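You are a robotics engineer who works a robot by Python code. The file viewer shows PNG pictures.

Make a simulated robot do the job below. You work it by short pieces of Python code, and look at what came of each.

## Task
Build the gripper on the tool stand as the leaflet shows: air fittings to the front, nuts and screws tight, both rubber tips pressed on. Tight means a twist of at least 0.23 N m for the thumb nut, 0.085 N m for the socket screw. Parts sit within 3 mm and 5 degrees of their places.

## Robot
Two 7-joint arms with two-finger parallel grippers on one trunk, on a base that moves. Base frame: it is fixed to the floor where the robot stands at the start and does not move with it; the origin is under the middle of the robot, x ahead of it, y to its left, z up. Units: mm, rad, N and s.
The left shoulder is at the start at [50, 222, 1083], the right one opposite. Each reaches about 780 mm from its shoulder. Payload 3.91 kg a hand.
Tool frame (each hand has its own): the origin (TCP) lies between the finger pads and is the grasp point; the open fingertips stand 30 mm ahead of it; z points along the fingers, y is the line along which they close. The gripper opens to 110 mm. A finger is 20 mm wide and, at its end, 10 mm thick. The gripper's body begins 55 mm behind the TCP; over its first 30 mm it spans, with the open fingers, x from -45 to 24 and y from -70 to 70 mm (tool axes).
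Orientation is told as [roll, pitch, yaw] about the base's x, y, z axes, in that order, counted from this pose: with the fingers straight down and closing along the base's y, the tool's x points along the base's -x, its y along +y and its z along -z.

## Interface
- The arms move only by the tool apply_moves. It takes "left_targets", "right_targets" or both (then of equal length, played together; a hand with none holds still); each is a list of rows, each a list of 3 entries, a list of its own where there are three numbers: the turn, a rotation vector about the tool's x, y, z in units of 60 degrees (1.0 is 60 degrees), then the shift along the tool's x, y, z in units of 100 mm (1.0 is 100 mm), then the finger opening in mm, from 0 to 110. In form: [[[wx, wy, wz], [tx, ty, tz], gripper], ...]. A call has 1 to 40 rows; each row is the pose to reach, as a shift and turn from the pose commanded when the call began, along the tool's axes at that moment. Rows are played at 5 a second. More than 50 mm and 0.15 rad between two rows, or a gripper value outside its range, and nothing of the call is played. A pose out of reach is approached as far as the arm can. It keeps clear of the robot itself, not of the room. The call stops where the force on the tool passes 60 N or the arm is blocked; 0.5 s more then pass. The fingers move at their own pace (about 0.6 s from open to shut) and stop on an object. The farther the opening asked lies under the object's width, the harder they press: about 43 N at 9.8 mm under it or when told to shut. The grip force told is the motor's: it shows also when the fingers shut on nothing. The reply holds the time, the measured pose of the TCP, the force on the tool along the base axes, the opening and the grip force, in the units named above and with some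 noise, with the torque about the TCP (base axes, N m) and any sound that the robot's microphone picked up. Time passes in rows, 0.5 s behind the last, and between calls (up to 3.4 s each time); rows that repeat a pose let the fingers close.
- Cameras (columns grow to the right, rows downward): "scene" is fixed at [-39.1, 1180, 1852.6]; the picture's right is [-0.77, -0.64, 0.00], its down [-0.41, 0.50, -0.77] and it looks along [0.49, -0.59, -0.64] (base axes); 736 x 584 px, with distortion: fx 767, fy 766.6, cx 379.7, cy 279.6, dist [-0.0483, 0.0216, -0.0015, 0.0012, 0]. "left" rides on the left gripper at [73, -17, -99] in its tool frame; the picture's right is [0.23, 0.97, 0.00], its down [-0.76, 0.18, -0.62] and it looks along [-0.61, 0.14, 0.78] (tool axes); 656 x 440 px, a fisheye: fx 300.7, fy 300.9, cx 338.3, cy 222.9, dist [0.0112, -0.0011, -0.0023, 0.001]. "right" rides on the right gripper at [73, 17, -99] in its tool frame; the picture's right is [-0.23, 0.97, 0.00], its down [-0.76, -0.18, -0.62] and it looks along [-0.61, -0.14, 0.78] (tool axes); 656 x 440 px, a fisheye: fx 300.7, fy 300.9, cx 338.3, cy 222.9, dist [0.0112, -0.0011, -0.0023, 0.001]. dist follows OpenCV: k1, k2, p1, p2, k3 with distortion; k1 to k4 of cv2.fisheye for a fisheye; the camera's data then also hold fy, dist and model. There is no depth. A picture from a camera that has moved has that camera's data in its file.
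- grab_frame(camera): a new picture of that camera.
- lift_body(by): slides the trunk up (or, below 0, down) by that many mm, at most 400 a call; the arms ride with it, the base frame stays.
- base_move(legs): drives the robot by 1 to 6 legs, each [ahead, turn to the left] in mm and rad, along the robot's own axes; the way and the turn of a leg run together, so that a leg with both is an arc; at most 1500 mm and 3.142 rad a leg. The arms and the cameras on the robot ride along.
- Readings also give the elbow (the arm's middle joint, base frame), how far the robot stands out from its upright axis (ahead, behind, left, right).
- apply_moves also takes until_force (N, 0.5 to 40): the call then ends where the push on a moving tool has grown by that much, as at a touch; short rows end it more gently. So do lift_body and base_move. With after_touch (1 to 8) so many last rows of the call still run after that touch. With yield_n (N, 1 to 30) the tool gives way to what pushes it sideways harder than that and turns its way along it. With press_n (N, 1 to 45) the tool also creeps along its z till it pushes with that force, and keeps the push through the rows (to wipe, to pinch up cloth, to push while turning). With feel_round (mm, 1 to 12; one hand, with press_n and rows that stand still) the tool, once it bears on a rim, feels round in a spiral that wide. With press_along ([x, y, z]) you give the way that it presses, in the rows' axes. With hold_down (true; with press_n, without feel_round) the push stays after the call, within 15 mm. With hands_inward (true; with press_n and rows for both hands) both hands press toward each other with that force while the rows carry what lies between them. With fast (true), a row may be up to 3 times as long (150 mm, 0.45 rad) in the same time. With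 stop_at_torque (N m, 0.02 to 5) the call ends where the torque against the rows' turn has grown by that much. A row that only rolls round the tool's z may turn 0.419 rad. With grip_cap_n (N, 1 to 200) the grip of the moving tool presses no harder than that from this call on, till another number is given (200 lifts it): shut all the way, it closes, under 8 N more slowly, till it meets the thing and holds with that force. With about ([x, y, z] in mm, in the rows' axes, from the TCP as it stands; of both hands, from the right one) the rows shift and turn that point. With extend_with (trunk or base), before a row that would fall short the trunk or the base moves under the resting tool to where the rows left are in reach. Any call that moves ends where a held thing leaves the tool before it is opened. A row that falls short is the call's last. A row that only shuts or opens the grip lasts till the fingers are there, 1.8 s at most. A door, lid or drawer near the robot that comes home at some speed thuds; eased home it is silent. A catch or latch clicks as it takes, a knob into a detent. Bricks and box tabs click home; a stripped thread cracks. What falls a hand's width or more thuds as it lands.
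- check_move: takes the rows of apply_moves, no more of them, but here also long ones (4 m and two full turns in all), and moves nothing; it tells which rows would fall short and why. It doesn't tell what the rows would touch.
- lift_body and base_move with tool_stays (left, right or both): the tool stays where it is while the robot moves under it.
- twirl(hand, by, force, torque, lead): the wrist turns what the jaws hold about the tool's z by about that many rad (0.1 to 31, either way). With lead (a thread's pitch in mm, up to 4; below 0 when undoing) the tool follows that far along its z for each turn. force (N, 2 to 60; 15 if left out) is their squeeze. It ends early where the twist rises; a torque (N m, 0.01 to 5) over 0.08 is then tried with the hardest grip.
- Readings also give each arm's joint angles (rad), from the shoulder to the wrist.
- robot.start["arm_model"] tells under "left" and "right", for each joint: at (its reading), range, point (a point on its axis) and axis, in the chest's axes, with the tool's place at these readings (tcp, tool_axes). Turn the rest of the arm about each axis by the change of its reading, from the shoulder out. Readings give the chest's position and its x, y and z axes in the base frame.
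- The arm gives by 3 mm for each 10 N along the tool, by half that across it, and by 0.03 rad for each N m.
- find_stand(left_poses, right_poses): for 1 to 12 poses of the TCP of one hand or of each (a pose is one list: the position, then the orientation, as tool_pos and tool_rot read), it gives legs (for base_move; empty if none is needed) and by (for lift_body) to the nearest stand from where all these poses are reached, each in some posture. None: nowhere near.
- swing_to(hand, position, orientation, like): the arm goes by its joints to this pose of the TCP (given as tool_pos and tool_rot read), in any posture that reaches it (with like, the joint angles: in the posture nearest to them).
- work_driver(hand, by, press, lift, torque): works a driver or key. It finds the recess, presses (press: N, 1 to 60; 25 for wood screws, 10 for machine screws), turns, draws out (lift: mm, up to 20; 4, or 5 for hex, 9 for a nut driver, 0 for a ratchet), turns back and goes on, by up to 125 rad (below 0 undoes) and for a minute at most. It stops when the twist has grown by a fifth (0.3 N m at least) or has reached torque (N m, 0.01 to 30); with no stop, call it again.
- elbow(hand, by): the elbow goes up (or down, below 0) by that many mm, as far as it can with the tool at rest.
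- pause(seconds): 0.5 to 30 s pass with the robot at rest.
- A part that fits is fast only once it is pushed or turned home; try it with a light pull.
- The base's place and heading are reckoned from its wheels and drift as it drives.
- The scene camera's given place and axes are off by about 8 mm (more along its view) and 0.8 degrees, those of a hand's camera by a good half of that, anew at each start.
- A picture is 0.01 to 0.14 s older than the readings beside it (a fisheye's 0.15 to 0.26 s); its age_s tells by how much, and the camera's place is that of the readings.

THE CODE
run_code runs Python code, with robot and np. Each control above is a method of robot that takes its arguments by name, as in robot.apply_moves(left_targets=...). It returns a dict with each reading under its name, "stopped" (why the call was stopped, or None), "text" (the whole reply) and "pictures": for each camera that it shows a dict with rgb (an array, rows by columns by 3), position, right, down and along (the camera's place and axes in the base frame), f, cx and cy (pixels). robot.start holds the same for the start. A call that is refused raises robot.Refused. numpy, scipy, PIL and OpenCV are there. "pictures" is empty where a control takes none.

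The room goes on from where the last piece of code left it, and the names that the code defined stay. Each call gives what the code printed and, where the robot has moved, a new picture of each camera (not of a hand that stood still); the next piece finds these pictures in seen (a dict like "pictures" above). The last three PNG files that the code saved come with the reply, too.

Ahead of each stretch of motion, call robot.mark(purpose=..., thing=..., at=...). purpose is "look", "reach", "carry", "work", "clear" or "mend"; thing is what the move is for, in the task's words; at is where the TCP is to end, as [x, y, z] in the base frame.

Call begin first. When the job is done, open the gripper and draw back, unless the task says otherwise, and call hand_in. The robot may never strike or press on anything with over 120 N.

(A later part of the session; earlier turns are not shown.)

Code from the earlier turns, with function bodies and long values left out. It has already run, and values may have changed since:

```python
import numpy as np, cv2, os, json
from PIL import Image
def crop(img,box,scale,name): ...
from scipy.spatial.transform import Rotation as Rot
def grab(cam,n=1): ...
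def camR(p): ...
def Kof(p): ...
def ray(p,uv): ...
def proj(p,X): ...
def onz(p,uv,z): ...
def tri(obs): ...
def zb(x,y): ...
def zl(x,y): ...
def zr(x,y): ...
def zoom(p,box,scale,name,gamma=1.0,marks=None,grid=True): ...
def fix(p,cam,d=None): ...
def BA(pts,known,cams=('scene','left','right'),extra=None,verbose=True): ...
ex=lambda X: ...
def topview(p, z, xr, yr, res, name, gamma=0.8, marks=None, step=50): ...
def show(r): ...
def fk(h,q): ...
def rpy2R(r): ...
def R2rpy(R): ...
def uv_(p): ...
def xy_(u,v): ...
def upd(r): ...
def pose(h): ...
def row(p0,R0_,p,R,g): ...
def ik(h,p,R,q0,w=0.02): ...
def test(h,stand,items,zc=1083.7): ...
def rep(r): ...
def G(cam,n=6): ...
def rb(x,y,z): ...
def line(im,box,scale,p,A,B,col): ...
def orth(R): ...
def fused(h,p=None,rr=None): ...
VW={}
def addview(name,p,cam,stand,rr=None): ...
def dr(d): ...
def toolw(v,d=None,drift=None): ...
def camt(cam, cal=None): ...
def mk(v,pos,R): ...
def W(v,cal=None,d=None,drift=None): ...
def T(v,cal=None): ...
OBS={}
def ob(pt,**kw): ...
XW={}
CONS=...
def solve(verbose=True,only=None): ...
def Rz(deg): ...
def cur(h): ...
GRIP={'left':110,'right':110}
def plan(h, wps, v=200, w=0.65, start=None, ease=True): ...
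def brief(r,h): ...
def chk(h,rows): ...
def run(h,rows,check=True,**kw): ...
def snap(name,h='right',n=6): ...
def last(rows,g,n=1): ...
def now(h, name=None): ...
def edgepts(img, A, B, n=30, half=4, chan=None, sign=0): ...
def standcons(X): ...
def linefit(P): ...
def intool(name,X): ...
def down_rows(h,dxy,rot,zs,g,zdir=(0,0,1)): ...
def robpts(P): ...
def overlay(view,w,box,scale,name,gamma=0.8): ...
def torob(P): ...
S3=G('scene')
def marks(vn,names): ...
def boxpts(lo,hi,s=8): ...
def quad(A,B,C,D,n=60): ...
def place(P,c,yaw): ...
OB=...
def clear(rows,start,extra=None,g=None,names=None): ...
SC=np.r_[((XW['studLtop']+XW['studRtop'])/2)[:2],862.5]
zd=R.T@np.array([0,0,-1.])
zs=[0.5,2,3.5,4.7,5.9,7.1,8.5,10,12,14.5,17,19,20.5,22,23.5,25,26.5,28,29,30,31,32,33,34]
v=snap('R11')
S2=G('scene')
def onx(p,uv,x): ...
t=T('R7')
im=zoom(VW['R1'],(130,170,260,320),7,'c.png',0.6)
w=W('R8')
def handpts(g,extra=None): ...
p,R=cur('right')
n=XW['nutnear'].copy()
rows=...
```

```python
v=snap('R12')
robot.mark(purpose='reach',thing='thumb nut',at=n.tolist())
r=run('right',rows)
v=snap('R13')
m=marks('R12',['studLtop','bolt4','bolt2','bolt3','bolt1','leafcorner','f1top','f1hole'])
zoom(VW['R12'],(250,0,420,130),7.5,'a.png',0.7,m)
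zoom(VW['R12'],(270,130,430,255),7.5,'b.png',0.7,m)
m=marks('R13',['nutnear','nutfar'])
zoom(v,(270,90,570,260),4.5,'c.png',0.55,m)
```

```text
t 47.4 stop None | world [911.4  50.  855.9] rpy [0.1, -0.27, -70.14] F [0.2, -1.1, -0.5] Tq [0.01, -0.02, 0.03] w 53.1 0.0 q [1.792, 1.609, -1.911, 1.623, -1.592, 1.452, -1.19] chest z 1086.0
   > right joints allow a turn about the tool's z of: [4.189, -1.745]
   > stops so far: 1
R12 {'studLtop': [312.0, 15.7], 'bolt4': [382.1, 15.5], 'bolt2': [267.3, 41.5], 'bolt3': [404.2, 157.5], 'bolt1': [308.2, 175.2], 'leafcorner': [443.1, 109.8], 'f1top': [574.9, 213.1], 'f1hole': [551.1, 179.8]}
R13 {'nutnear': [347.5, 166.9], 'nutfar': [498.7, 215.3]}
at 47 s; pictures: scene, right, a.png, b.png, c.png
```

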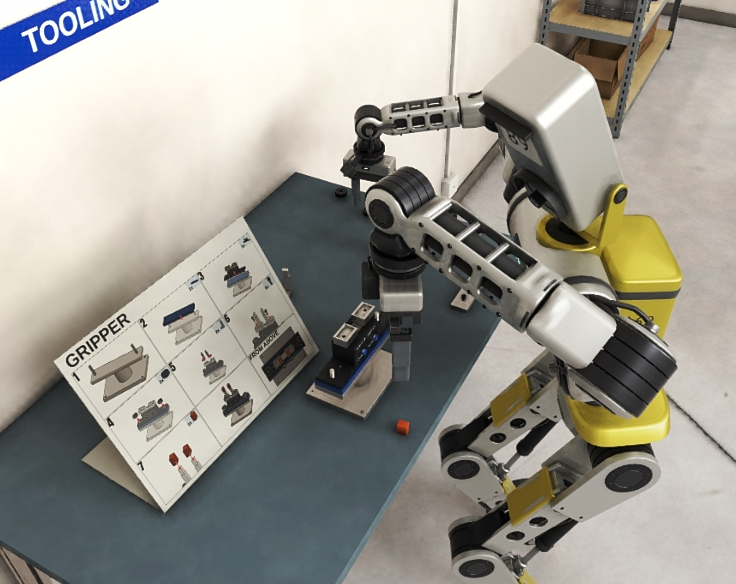

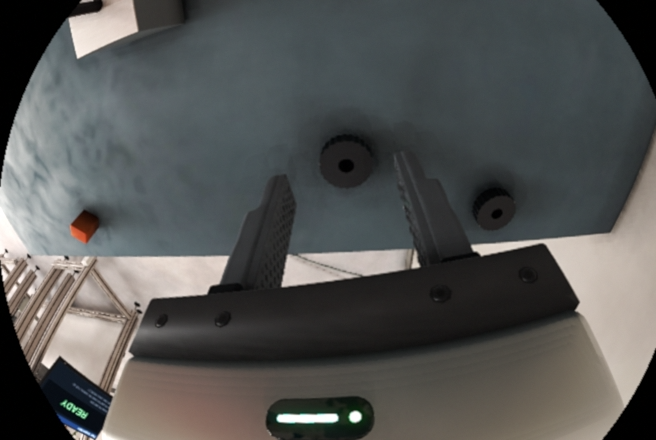

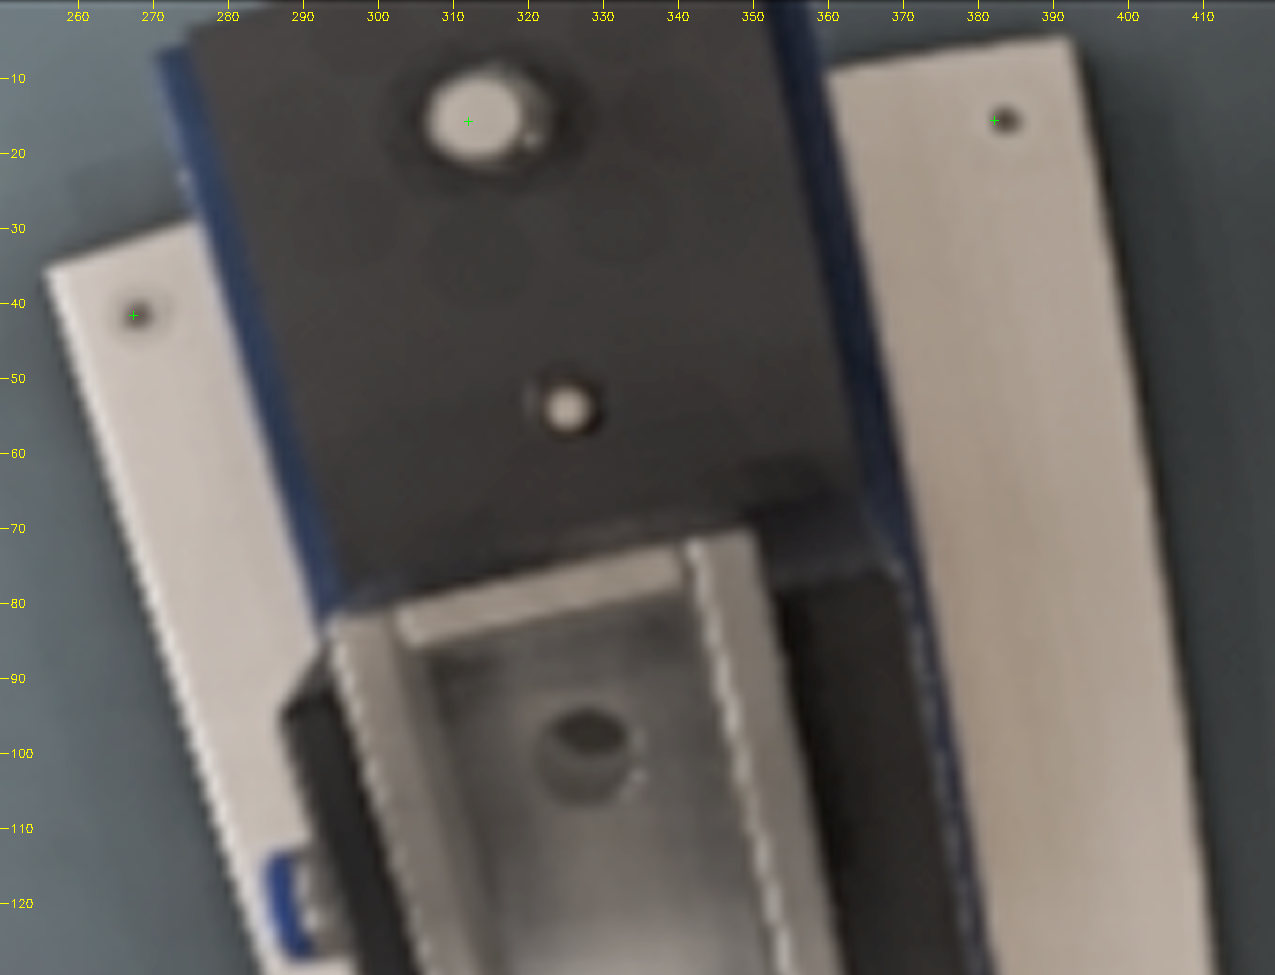

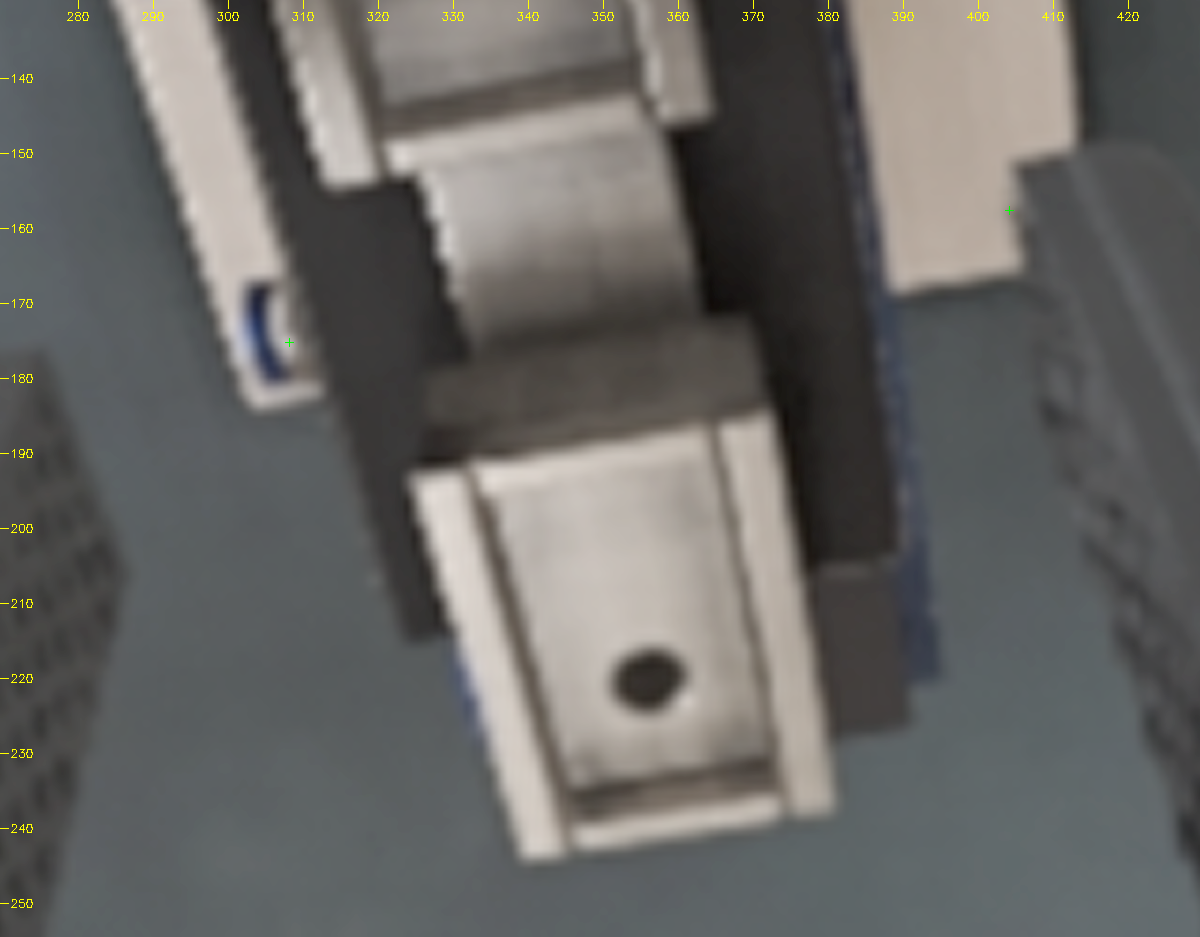

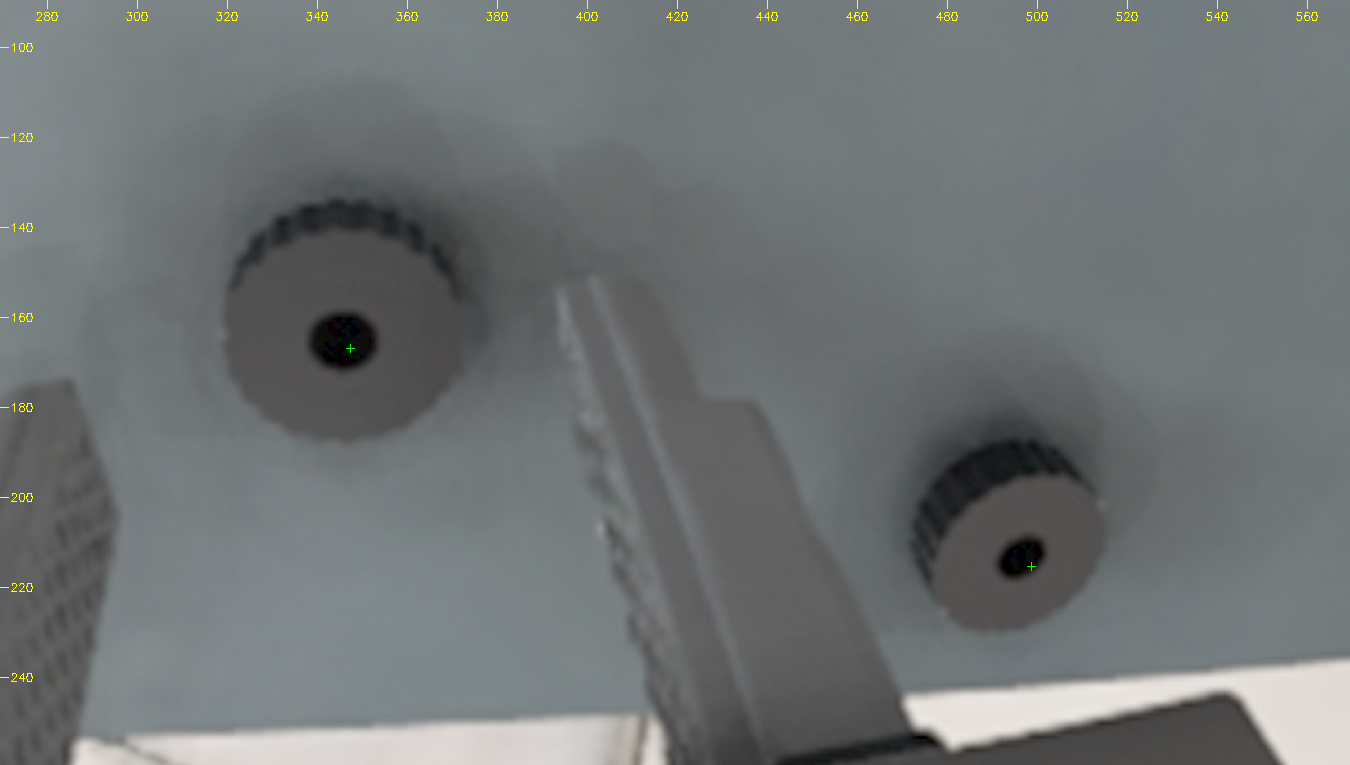

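```python
ob('studLtop',R12=(312.8,15.5));ob('bolt4',R12=(383.6,15.5));ob('bolt2',R12=(267.9,41.5))
ob('hL',R12=(327.8,100.6),R11=(318.8,157.5));ob('hR',R12=(356,220.3));ob('pinL',R12=(325.2,54),R11=(316.8,70.7))
XW['hR']=onz(W('R12'),OBS['hR']['R12'],941)
CONS.append(lambda X:[(X['hL'][2]-X['hR'][2])/.15,(np.linalg.norm(X['hL']-X['hR'])-73.6)/.3,*(((X['hL']+X['hR'])/2-(X['studLtop']+X['studRtop'])/2)[:2]/.5)])
ob('nutnear',R13=(345.8,165.2));ob('nutfar',R13=(496.6,213.3));ob('backcorner',R13=(611.5,232))
solve(only=['nutnear','nutfar','hL','hR','pinL','studLtop','studRtop'])
p,R=toolw(VW['R13']); c=intool('R13',XW['nutnear']); print(p,c)
t=T('R13'); print([onz(t,uv,c[2])-c for uv in[(319.2,164),(372.7,164),(345,141),(346,187.5)]])
for dz in(8,10,12,14): print(dz,np.linalg.norm((onz(t,(345,133.5),c[2]+dz)-c)[:2]))
```

```text
cost 65.7 311
scene [-0.48, 0.2, 0.55] [ 2.1 -1.1 -1.1] 
left [0.01, 0.17, -0.03] [-1.3 -1.6  4.9] [ 71.1 -17.8 -93.7]
right [0.07, 0.21, -0.66] [-2.3  0.1 -1.9] [  74.8   15.1 -100.1]
drift {1: [2.8942, 2.9349, 0.0014], 2: [5.4718, 5.9669, 0.0007]}
studRtop [614.3 387.8 899.3] {}
nutfar [1017.2   32.1  812.1] {}
studLtop [584.  544.9 899.3] {}
nutnear [913.9  50.7 812.2] {}
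hL [592.7 502.8 943.9] {}
hR [606.2 430.3 943.9] {}
pinL [589.4 519.8 889.9] {}
tool [('L0', [1.0, -0.0]), ('L0', [-0.0, -0.2]), ('L0', [-1.0, 0.2]), ('R1', [-0.0, -1.2]), ('R1', [0.7, 1.6]), ('R1', [-1.0, -0.7]), ('R1', [-1.2, 0.7]), ('R2', [0.3, -0.5]), ('R2', [0.9, 1.6]), ('R2', [-1.4, -0.1]), ('R2', [-0.6, 1.7])]
[911.9  49.4 855.7] [ 0.8  2.2 43.5]
[array([  3.8, -13.7,  -0. ]), array([-2.2, 14.3, -0. ]), array([13.9,  2.5, -0. ]), array([-13.8,  -2.7,  -0. ])]
8 15.168369571590267
10 14.378442356028224
12 13.588530200065632
14 12.798635892068885
at 47 s; pictures: none, as the robot has not moved
```

```python
n=XW['nutnear'].copy(); n[2]=831
rows=plan('right',[(n,Rz(-70),46)],v=60,start=(p,R))
rows+=last(rows,0)
r=run('right',rows)
v=snap('R14')
zoom(v,(280,130,430,250),8,'a.png',0.5)
```

```text
t 49.2 stop None | world [914.7  51.3 833.2] rpy [-0.07, 0.13, -70.01] F [0.0, -0.5, 0.5] Tq [-0.01, 0.02, -0.03] w 27.6 42.8 q [1.742, 1.583, -1.944, 1.59, -1.574, 1.368, -1.201] chest z 1086.0
   > right joints allow a turn about the tool's z of: [4.189, -1.745]
   > stops so far: 1
at 49 s; pictures: scene, right, a.png
```

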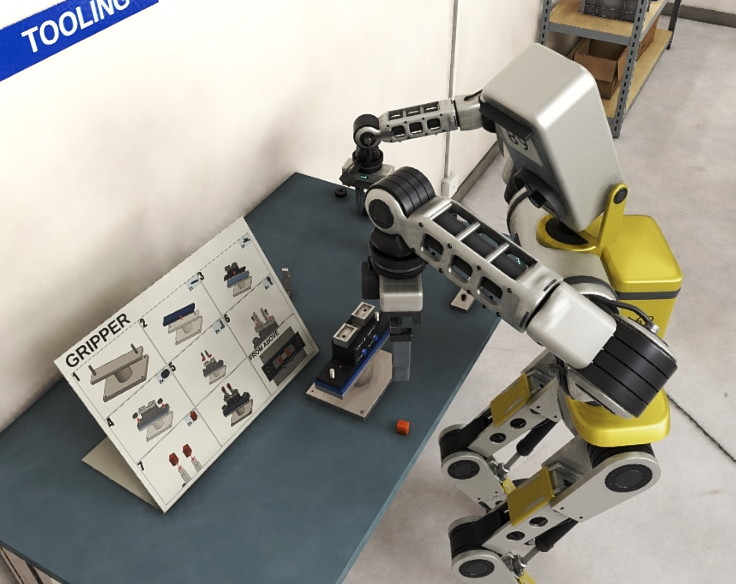

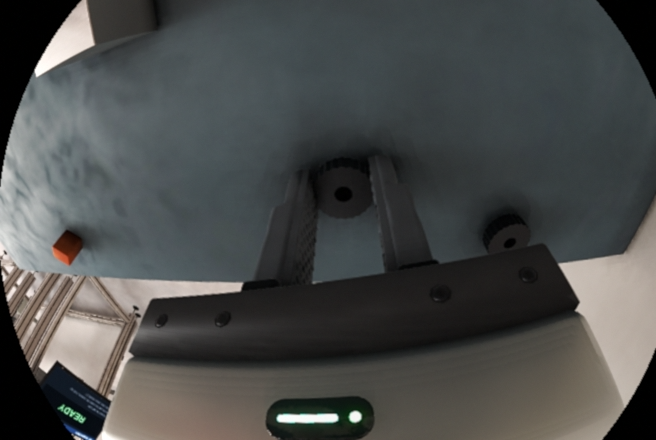

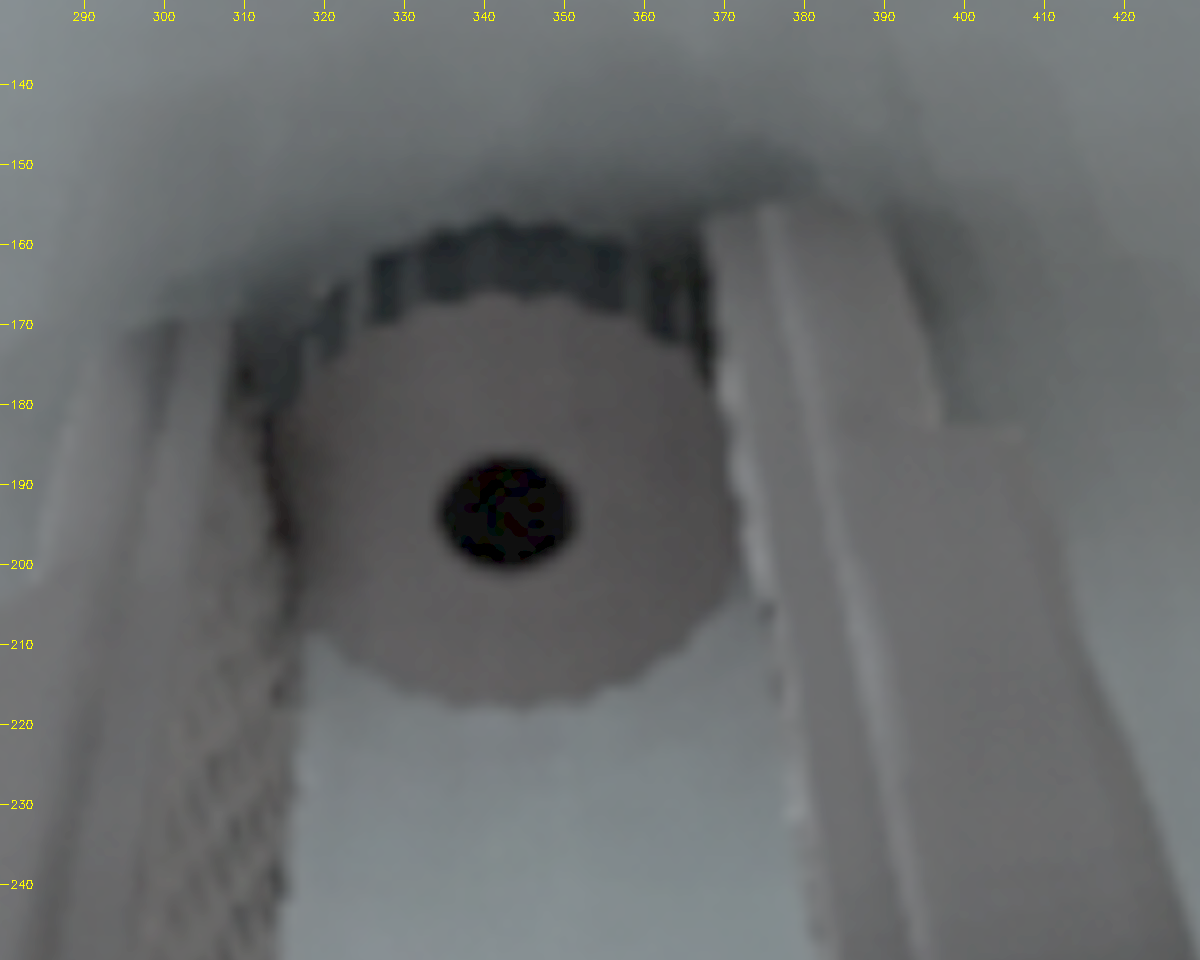

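```python
p,R=toolw(VW['R14']); t=T('R14'); zn=p[2]-812.2; NUT=onz(t,(343,193.8),zn); print(p,NUT,[onz(t,uv,zn)-NUT for uv in[(343,166),(344,218.3)]])
nutP=boxpts([-14,-14,20],[14,14,36],3)
Y0=-40.0
tg=XW['studRtop']-Rz(Y0)@np.array([NUT[0],NUT[1],0]); tg[2]=899.3+zn+15.2+5
rows=plan('right',[(p+[0,5,70],Rz(-70),0),([870,215,975],Rz(-62),0),(tg+[45,-25,32],Rz(-44),0),(tg+[0,0,12],Rz(Y0),0),(tg,Rz(Y0),0)],v=200,start=(p,R))
clear(rows,(p,R),nutP,28)
robot.mark(purpose='carry',thing='thumb nut',at=(tg-[0,0,7]).tolist())
r=run('right',rows)
v=snap('R15')
m=marks('R15',['studRtop','bolt1','bolt2','bolt3','hR','hL','leafcorner'])
zoom(v,(230,0,530,280),4.5,'a.png',0.6,m)
```

```text
[914.6  51.4 832.9] [-2.2 -0.2 20.7] [array([14.7,  3.1,  0. ]), array([-14.6,  -2.6,   0. ])]
clearance 17 {'leaflet': (97, 11), 'key': (50, 1), 'f1': (111, 9), 'f2': (169, 8), 'stand': (5, 16), 'body': (2, 15)}
t 52.9 stop None | world [610.7 389.  940.7] rpy [0.11, 0.01, -39.69] F [-0.2, -0.3, -1.3] Tq [-0.01, 0.0, -0.02] w 27.6 43.1 q [1.852, 0.579, -1.698, 2.112, -1.356, 1.475, -0.23] chest z 1083.5
   > right joints allow a turn about the tool's z of: [3.84, -2.793]
   > stops so far: 1
R15 {'studRtop': [344.6, 175.4], 'bolt1': [288.5, 83.9], 'bolt2': [377.4, -79.0], 'bolt3': [402.3, 139.1], 'hR': [404.3, 143.1], 'hL': [518.5, -28.2], 'leafcorner': [470.2, 122.0]}
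at 53 s; pictures: scene, right, a.png
```

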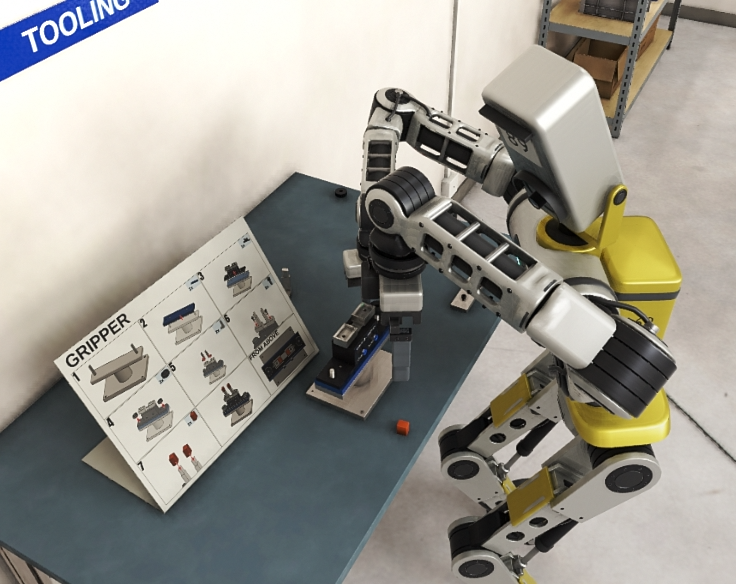

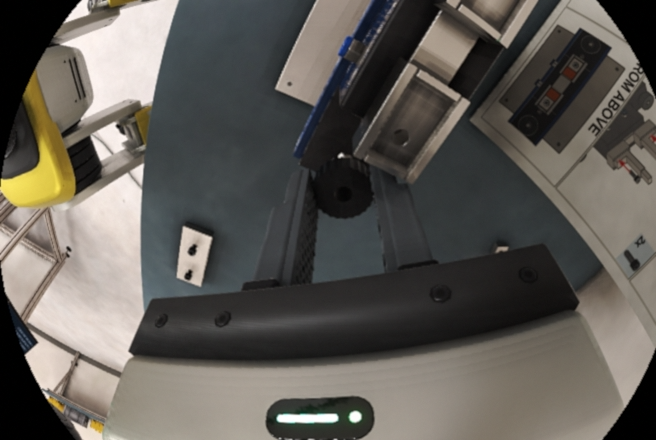

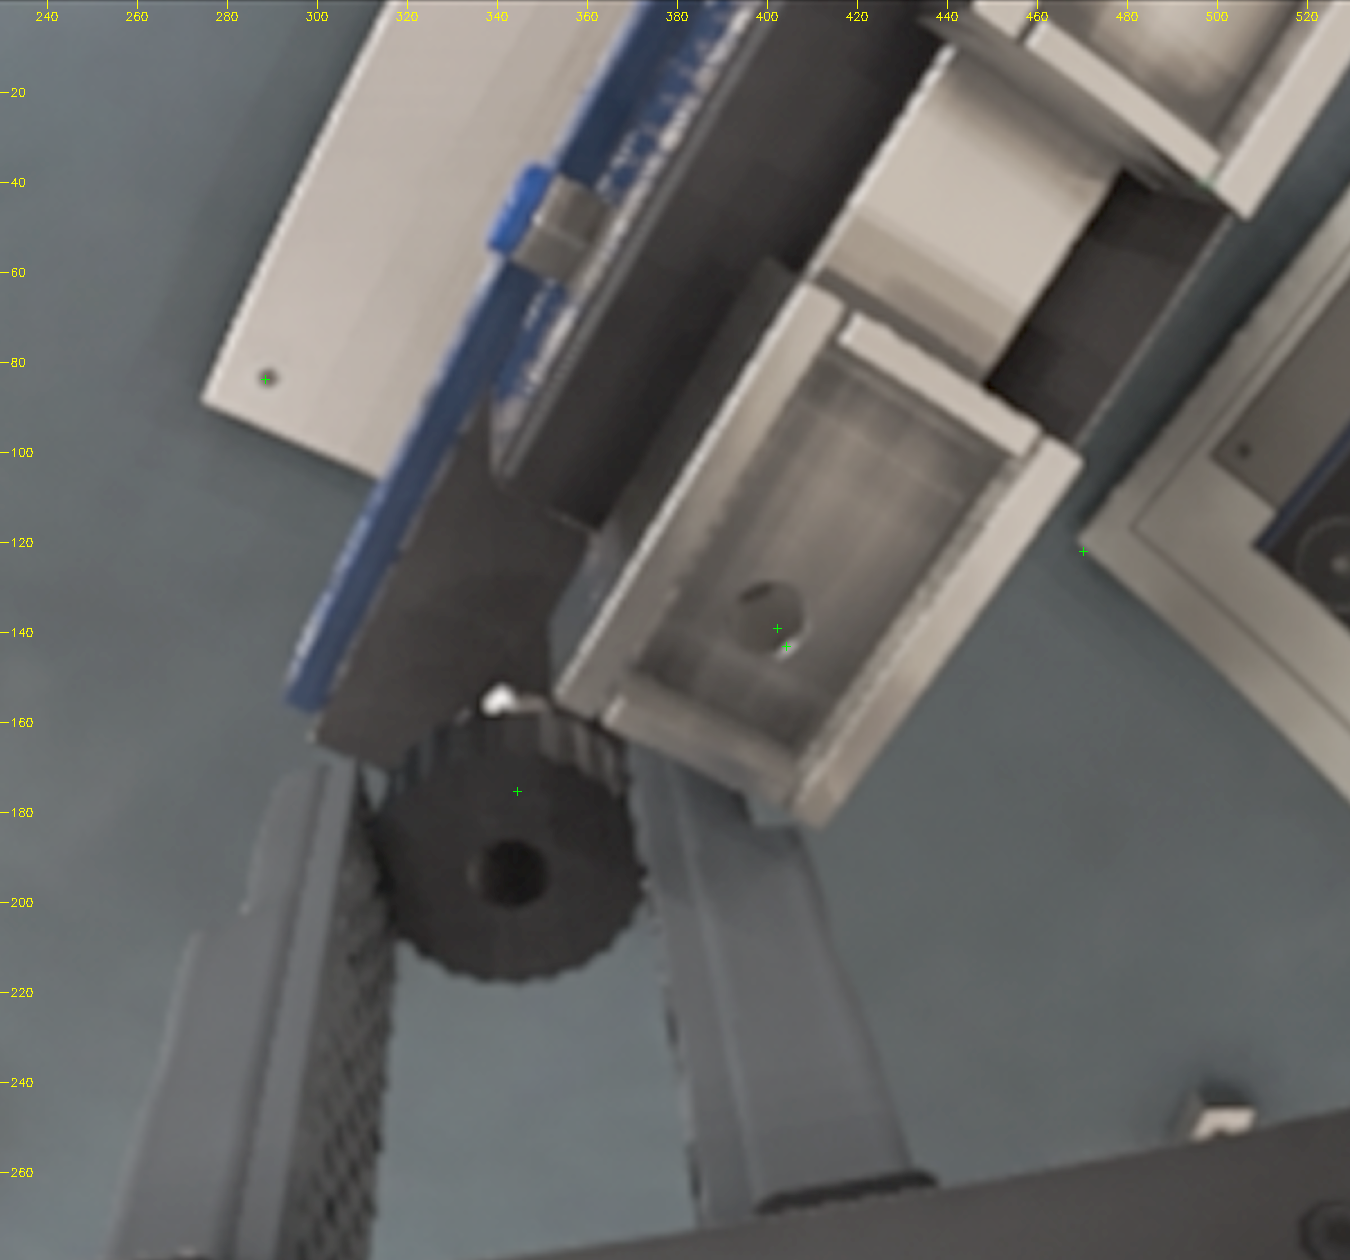

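```python
m=marks('R15',['scAtop','scBtop','hold1','hold2','hold3','hold4'])
zoom(v,(165,215,225,295),9,'a.png',0.7,m)
ob('hR',R15=(400.8,136.9));ob('bolt1',R15=(289,83.5));ob('leafcorner',R15=(469.3,119.5))
ob('jR1',R15=(408.5,61.8),R12=(324.3,192.8));ob('jR2',R15=(470.3,102),R12=(372.3,184.3));ob('jR3',R15=(412,184),R12=(381,238));ob('jR4',R15=(352.5,153.8),R12=(339,244.5))
ob('jL1',R15=(507.3,48),R12=(364.8,146),R11=(374.5,222.5))
solve(only=['hL','hR','pinL','studLtop','studRtop','jR1','jR2','jR3','jR4','jL1'])
p,R=toolw(VW['R15']); print(p,np.degrees(R2rpy(R)).round(2).tolist(),'stud in tool',intool('R15',XW['studRtop']),'nut',onz(T('R15'),(343,193.6),zn))
for k in('jR1','jR2','jR3','jR4','jL1','hL','hR'): print(k,uv_(XW[k])-uv_(SC))
zoom(v,(310,135,380,225),10,'b.png',0.5,[proj(W('R15'),np.r_[XW['studRtop'][:2],883]+4*np.array([np.cos(a),np.sin(a),0])) for a in np.arange(0,6.2,0.785)])
```

```text
R15 {'scAtop': [184.8, 279.4], 'scBtop': [188.8, 254.6], 'hold1': [173.9, 278.7], 'hold2': [180.3, 227.0], 'hold3': [210.0, 238.7], 'hold4': [198.5, 288.2]}
cost 86.4 324
scene [-0.47, 0.23, 0.53] [ 1.6 -0.9 -0.8] 
left [0.04, 0.18, -0.03] [-1.3 -1.5  5. ] [ 71.  -17.9 -93.7]
right [0.12, 0.21, -0.64] [-2.4  0.3 -1.7] [  74.5   14.9 -100.1]
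drift {1: [2.6918, 2.9761, 0.0014], 2: [5.3797, 5.9249, 0.0004]}
studRtop [614.2 387.8 899.2] {}
studLtop [583.6 544.8 899.2] {}
hL [592.2 502.5 942.7] {}
hR [605.6 430.  942.7] {}
pinL [588.9 519.7 888.6] {}
jR1 [588.6 451.4 945.4] {'R12': [1.1, 0.4]}
jR2 [614.3 456.3 944.7] {}
jR3 [620.6 419.6 946.6] {}
jR4 [594.9 415.8 948. ] {}
jL1 [609.7 479.4 945.4] {}
tool [('L0', [1.0, -0.1]), ('L0', [0.1, -0.3]), ('L0', [-0.9, 0.2]), ('R1', [0.1, -1.2]), ('R1', [0.8, 1.6]), ('R1', [-0.6, -0.9]), ('R1', [-0.8, 0.5]), ('R2', [0.4, -0.6]), ('R2', [1.1, 1.6]), ('R2', [-1.0, -0.3]), ('R2', [-0.3, 1.6])]
[611.9 389.  941.4] [0.12, 0.05, -39.79] stud in tool [-2.6  0.5 42.1] nut [-2.1 -0.3 20.7]
jR1 [-13.3 -12.8]
jR2 [ 12.9 -13. ]
jR3 [ 12.1 -50.2]
jR4 [-13.9 -49.1]
jL1 [12.7 10.6]
hL [ 0.  36.6]
hR [ -0.6 -37.1]
at 53 s; pictures: a.png, b.png
```

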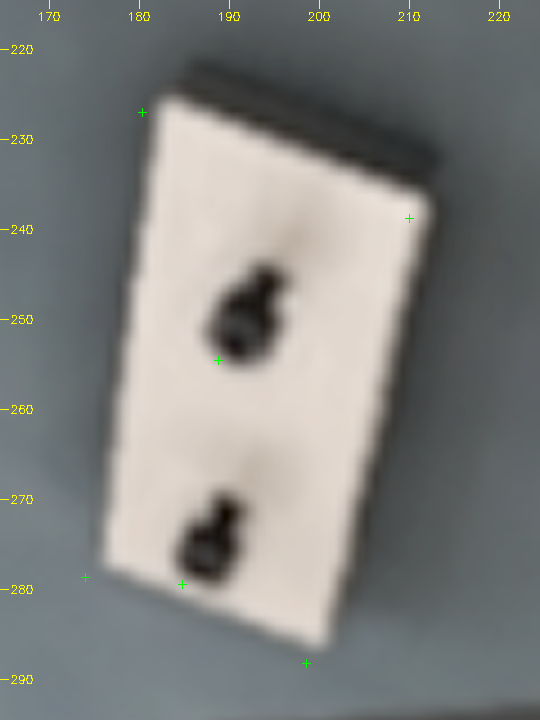

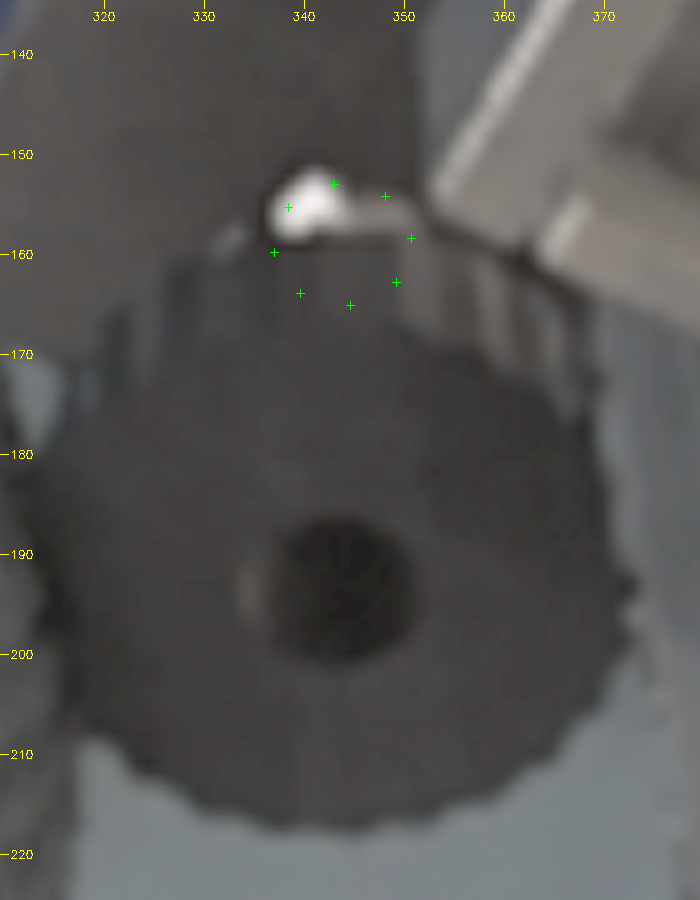

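```python
zs=[1.5,3.5]+list(np.arange(4.5,16,0.8))
rows=down_rows('right',(-0.45,0.7),(0,0,0),zs,0)
r=run('right',rows,until_force=4)
v=snap('R16')
zoom(v,(270,60,480,240),6,'a.png',0.5,marks('R16',['hR','bolt1','jR1','jR2','jR3','jR4']))
```

```text
t 56.6 stop None | world [613.2 388.5 925.6] rpy [0.01, -0.03, -39.73] F [-0.1, -0.9, 2.5] Tq [-0.01, 0.09, 0.05] w 27.1 43.1 q [1.822, 0.583, -1.723, 2.117, -1.398, 1.454, -0.229] chest z 1083.6
   > right joints allow a turn about the tool's z of: [3.665, -2.793]
   > stops so far: 1
R16 {'hR': [407.9, 156.0], 'bolt1': [284.1, 86.7], 'jR1': [418.4, 68.6], 'jR2': [488.6, 116.7], 'jR3': [419.5, 209.6], 'jR4': [351.9, 176.9]}
at 57 s; pictures: scene, right, a.png
```

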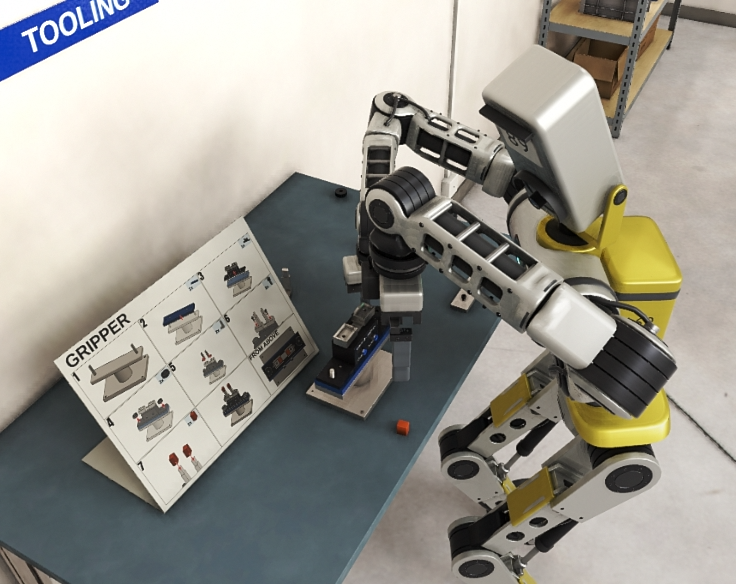

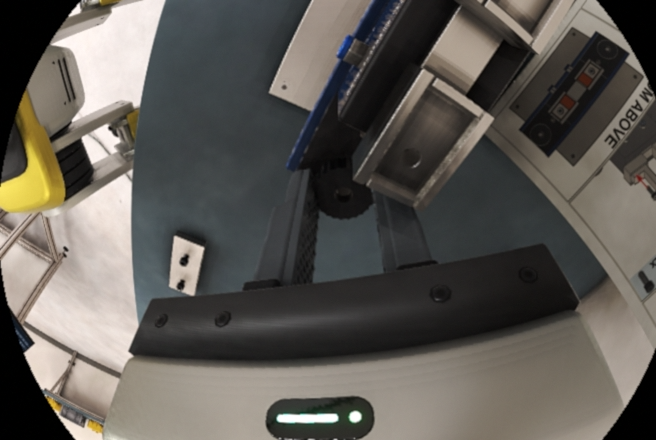

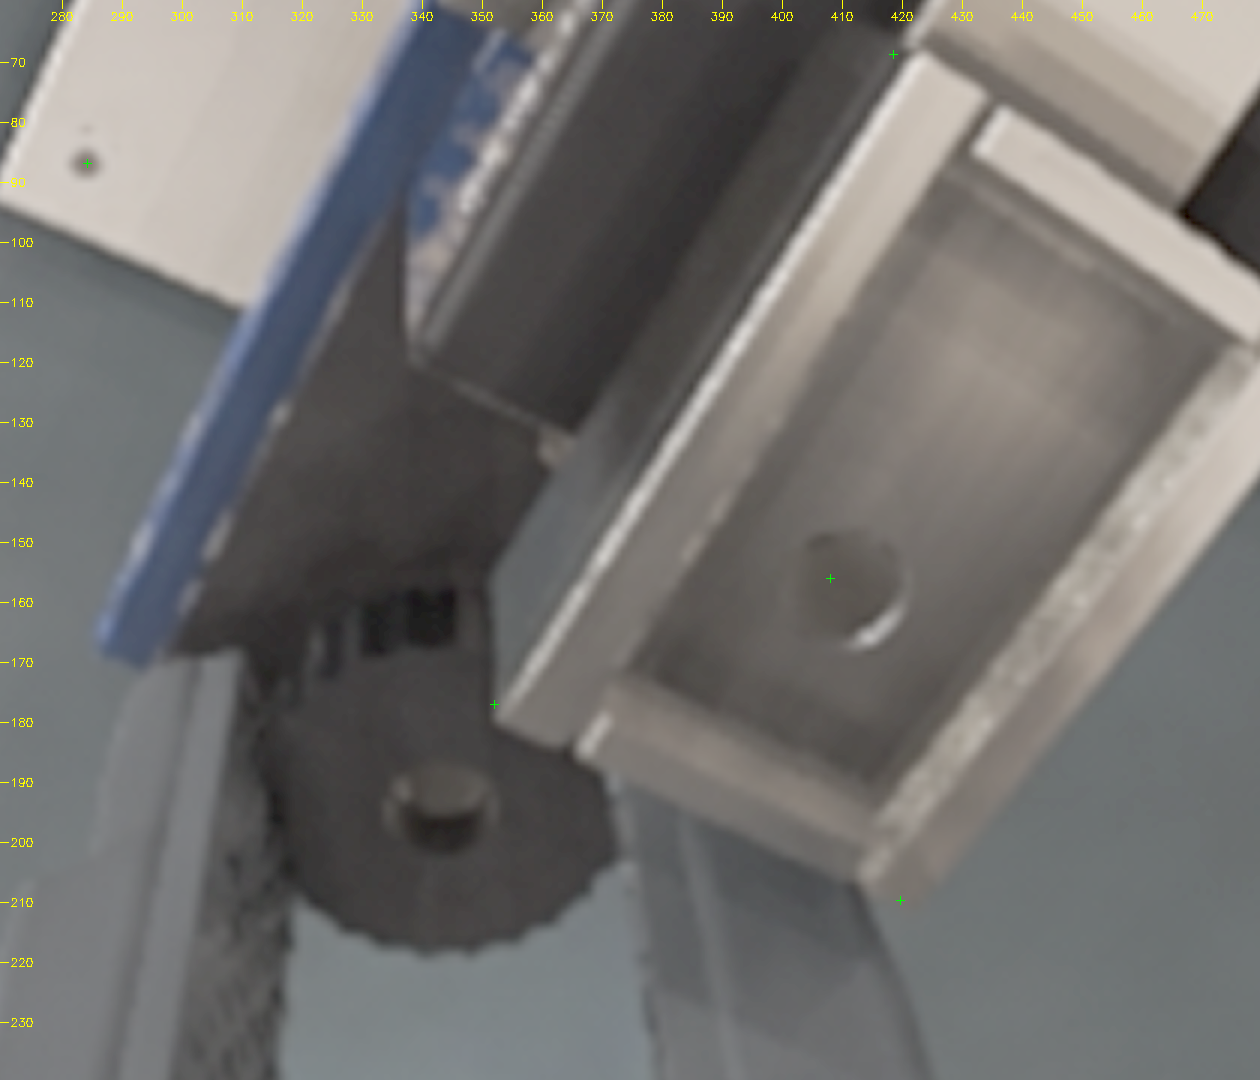

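```python
D60=np.radians(60)
def turnrow(th,c=(0,0),shift=(0,0,0),g=0):
    c=np.array([c[0],c[1],0.]); Rr=Rot.from_rotvec([0,0,th]).as_matrix()
    return [[0,0,th/D60],((c-Rr@c+np.array(shift))/100).tolist(),float(g)]
robot.mark(purpose='work',thing='thumb nut',at=[XW['studRtop'][0],XW['studRtop'][1],919])
SW=np.radians(78)
rows=[turnrow(SW*k/10,(-2.3,-0.3),(0,0,0.3*k/10)) for k in range(1,11)]
rows+=rows[-1:]*2
r=run('right',rows,stop_at_torque=0.2)
v=snap('R17')
zoom(v,(230,60,480,240),5,'a.png',0.5,marks('R17',['hR','bolt3','jR1','jR2','jR3','jR4']))
```

```text
t 59.1 stop None | world [614.7 388.6 924.1] rpy [-0.02, 0.0, -117.89] F [-1.2, 1.5, 2.2] Tq [-0.03, 0.0, -0.03] w 27.1 42.7 q [1.887, 0.576, -1.799, 2.114, -1.368, 1.391, 1.115] chest z 1084.1
   > left_mean force: [-0.07, -0.15, 0.19]
   > right_mean force: [-1.49, 1.14, 2.6]
   > right joints allow a turn about the tool's z of: [1.92, -4.014]
   > stops so far: 1
R17 {'hR': [240.9, 188.8], 'bolt3': [377.8, 65.9], 'jR1': [164.3, 182.2], 'jR2': [193.0, 120.0], 'jR3': [292.7, 189.9], 'jR4': [249.5, 240.2]}
at 59 s; pictures: scene, right, a.png
```

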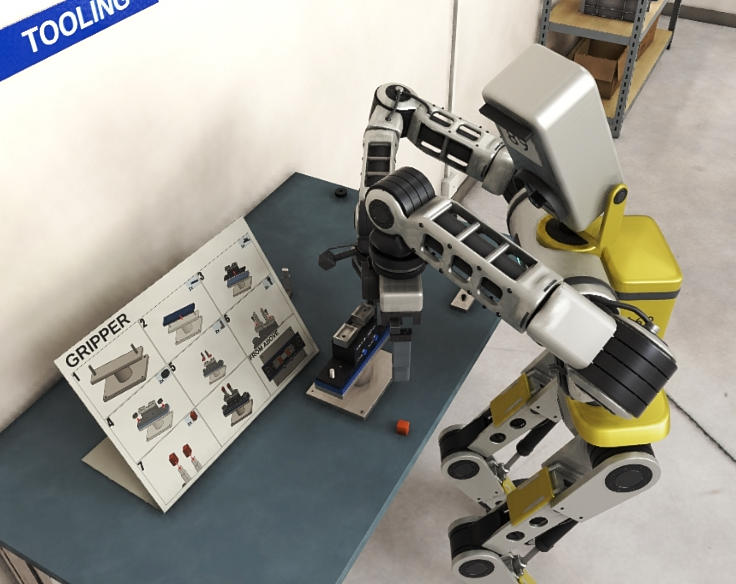

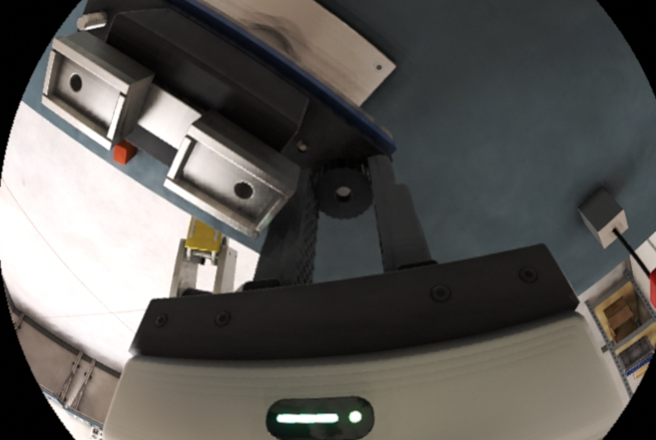

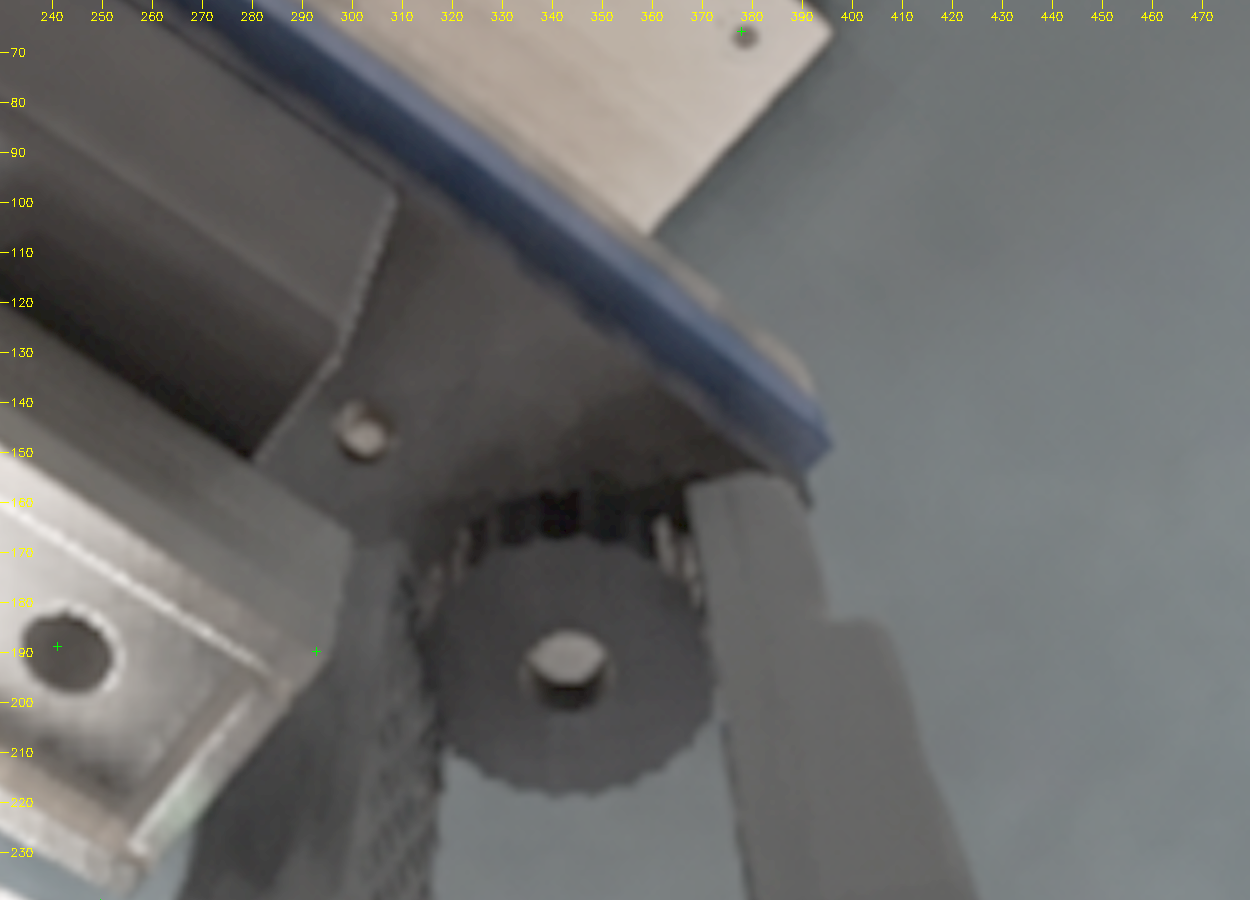

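```python
def strokes(n,shift=(0,0),go=35.0,gc=25.0,lead=0.27,push=0.0,z0=0.0,sw=SW):
    rows=[];z=z0; prev=GRIP['right']
    fr=[0.28,0.58,0.86,1.0]
    for i in range(n):
        sh=(shift[0],shift[1])
        rows.append(turnrow(0,shift=(0,0,0) if i==0 else (*sh,z+push),g=go))
        if i==0 and (shift[0] or shift[1] or z0): rows.append(turnrow(0,shift=(*sh,z),g=go))
        for f in fr: rows.append(turnrow(-sw*f,shift=(*sh,z),g=go))
        rows.append(turnrow(-sw,shift=(*sh,z),g=go))
        rows.append(turnrow(-sw,shift=(*sh,z),g=gc))
        for f in fr: rows.append(turnrow(-sw*(1-f),shift=(*sh,z+push+lead*f),g=gc))
        z+=lead
        rows.append(turnrow(0,shift=(*sh,z+push),g=gc))
    return rows
rows=strokes(3,shift=(-2.4,-0.3),push=0.5,z0=-0.8); print(len(rows))
r=run('right',rows,check=False,stop_at_torque=0.2)
v=snap('R18')
zoom(v,(280,130,420,240),8,'a.png',0.5)
```

```text
37
t 68.8 stop None | world [612.8 385.6 924. ] rpy [-0.11, -0.06, -118.0] F [-3.3, 0.5, -0.7] Tq [-0.01, -0.02, 0.07] w 29.1 15.8 q [1.876, 0.581, -1.799, 2.124, -1.381, 1.389, 1.126] chest z 1088.3
   > right joints allow a turn about the tool's z of: [1.92, -4.014]
   > stops so far: 1
at 69 s; pictures: scene, a.png
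```

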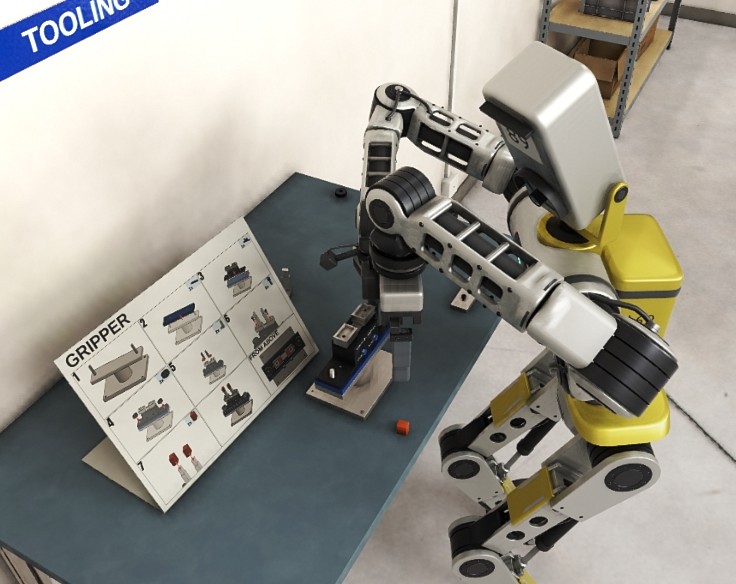

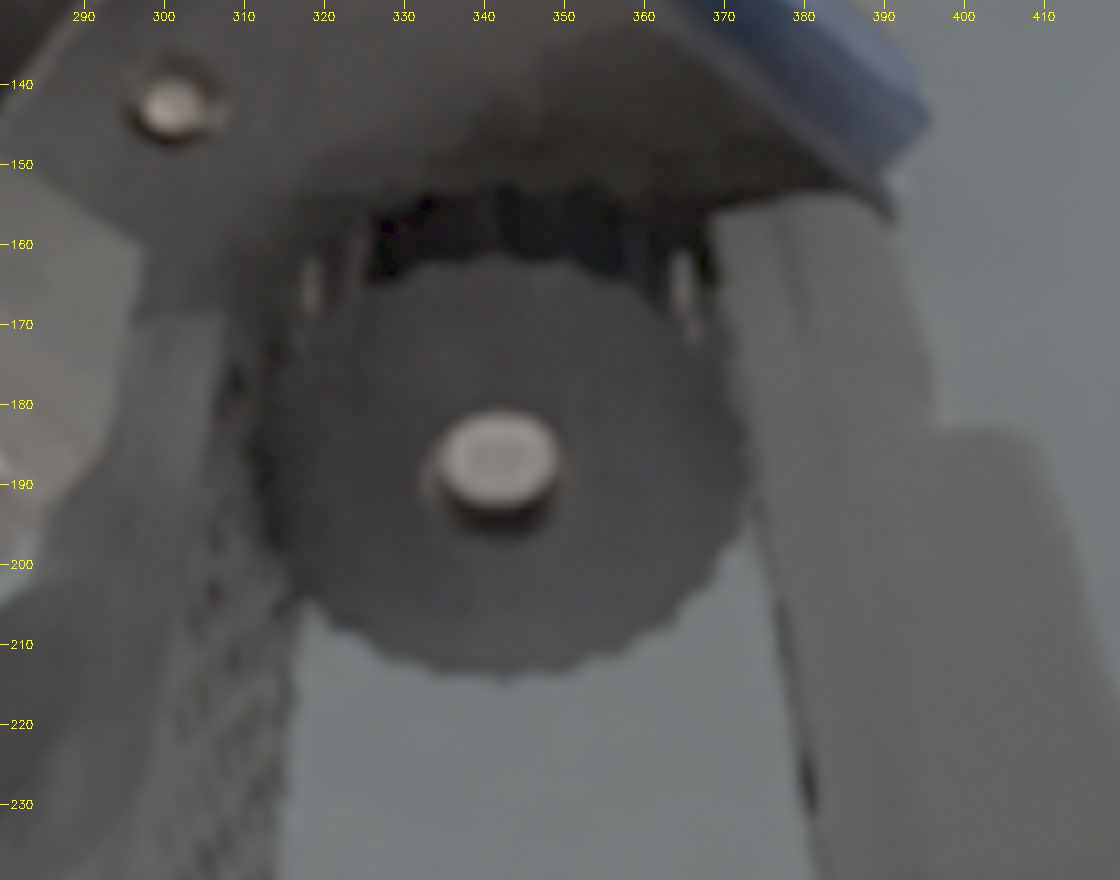

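```python
def latshift(r,h='right'):
    # shift (tool axes) that takes away the sideways force
    F=np.array(r[h+'_wrist_force']); R=rpy2R(r[h+'_tool_rot']); f=R.T@F
    return f
for i in range(3):
    f=latshift(r); sy=float(np.clip(f[1]*0.12,-0.5,0.5))
    rows=strokes(3,shift=(0,sy),go=36,gc=25.5,lead=0.27,push=0)
    r=run('right',rows,check=False,stop_at_torque=0.2)
    if r['stopped'] or r['right_wrist_torque'][2]>0.17: break
v=snap('R19')
zoom(v,(280,130,420,240),8,'a.png',0.5)
```

```text
t 78.2 stop None | world [614.2 387.3 922.6] rpy [0.17, -0.28, -117.89] F [-2.0, -2.3, -0.9] Tq [-0.01, 0.02, 0.04] w 29.2 15.3 q [1.881, 0.576, -1.799, 2.119, -1.374, 1.395, 1.121] chest z 1085.4
   > right joints allow a turn about the tool's z of: [1.92, -4.014]
   > stops so far: 1
t 87.8 stop None | world [613.2 386.3 920.5] rpy [0.0, -0.07, -118.05] F [-2.4, -1.4, 0.3] Tq [-0.08, 0.08, 0.04] w 29.2 15.3 q [1.881, 0.578, -1.803, 2.124, -1.377, 1.388, 1.126] chest z 1084.1
   > right joints allow a turn about the tool's z of: [1.92, -4.014]
   > stops so far: 1
t 96.8 stop None | world [613.2 387.4 920.9] rpy [-0.09, -0.13, -118.05] F [0.0, 1.1, 3.2] Tq [0.0, 0.01, 0.06] w 29.2 15.0 q [1.868, 0.579, -1.791, 2.119, -1.382, 1.398, 1.124] chest z 1085.3
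   > right joints allow a turn about the tool's z of: [1.92, -4.014]
   > stops so far: 1
at 97 s; pictures: scene, a.png
```

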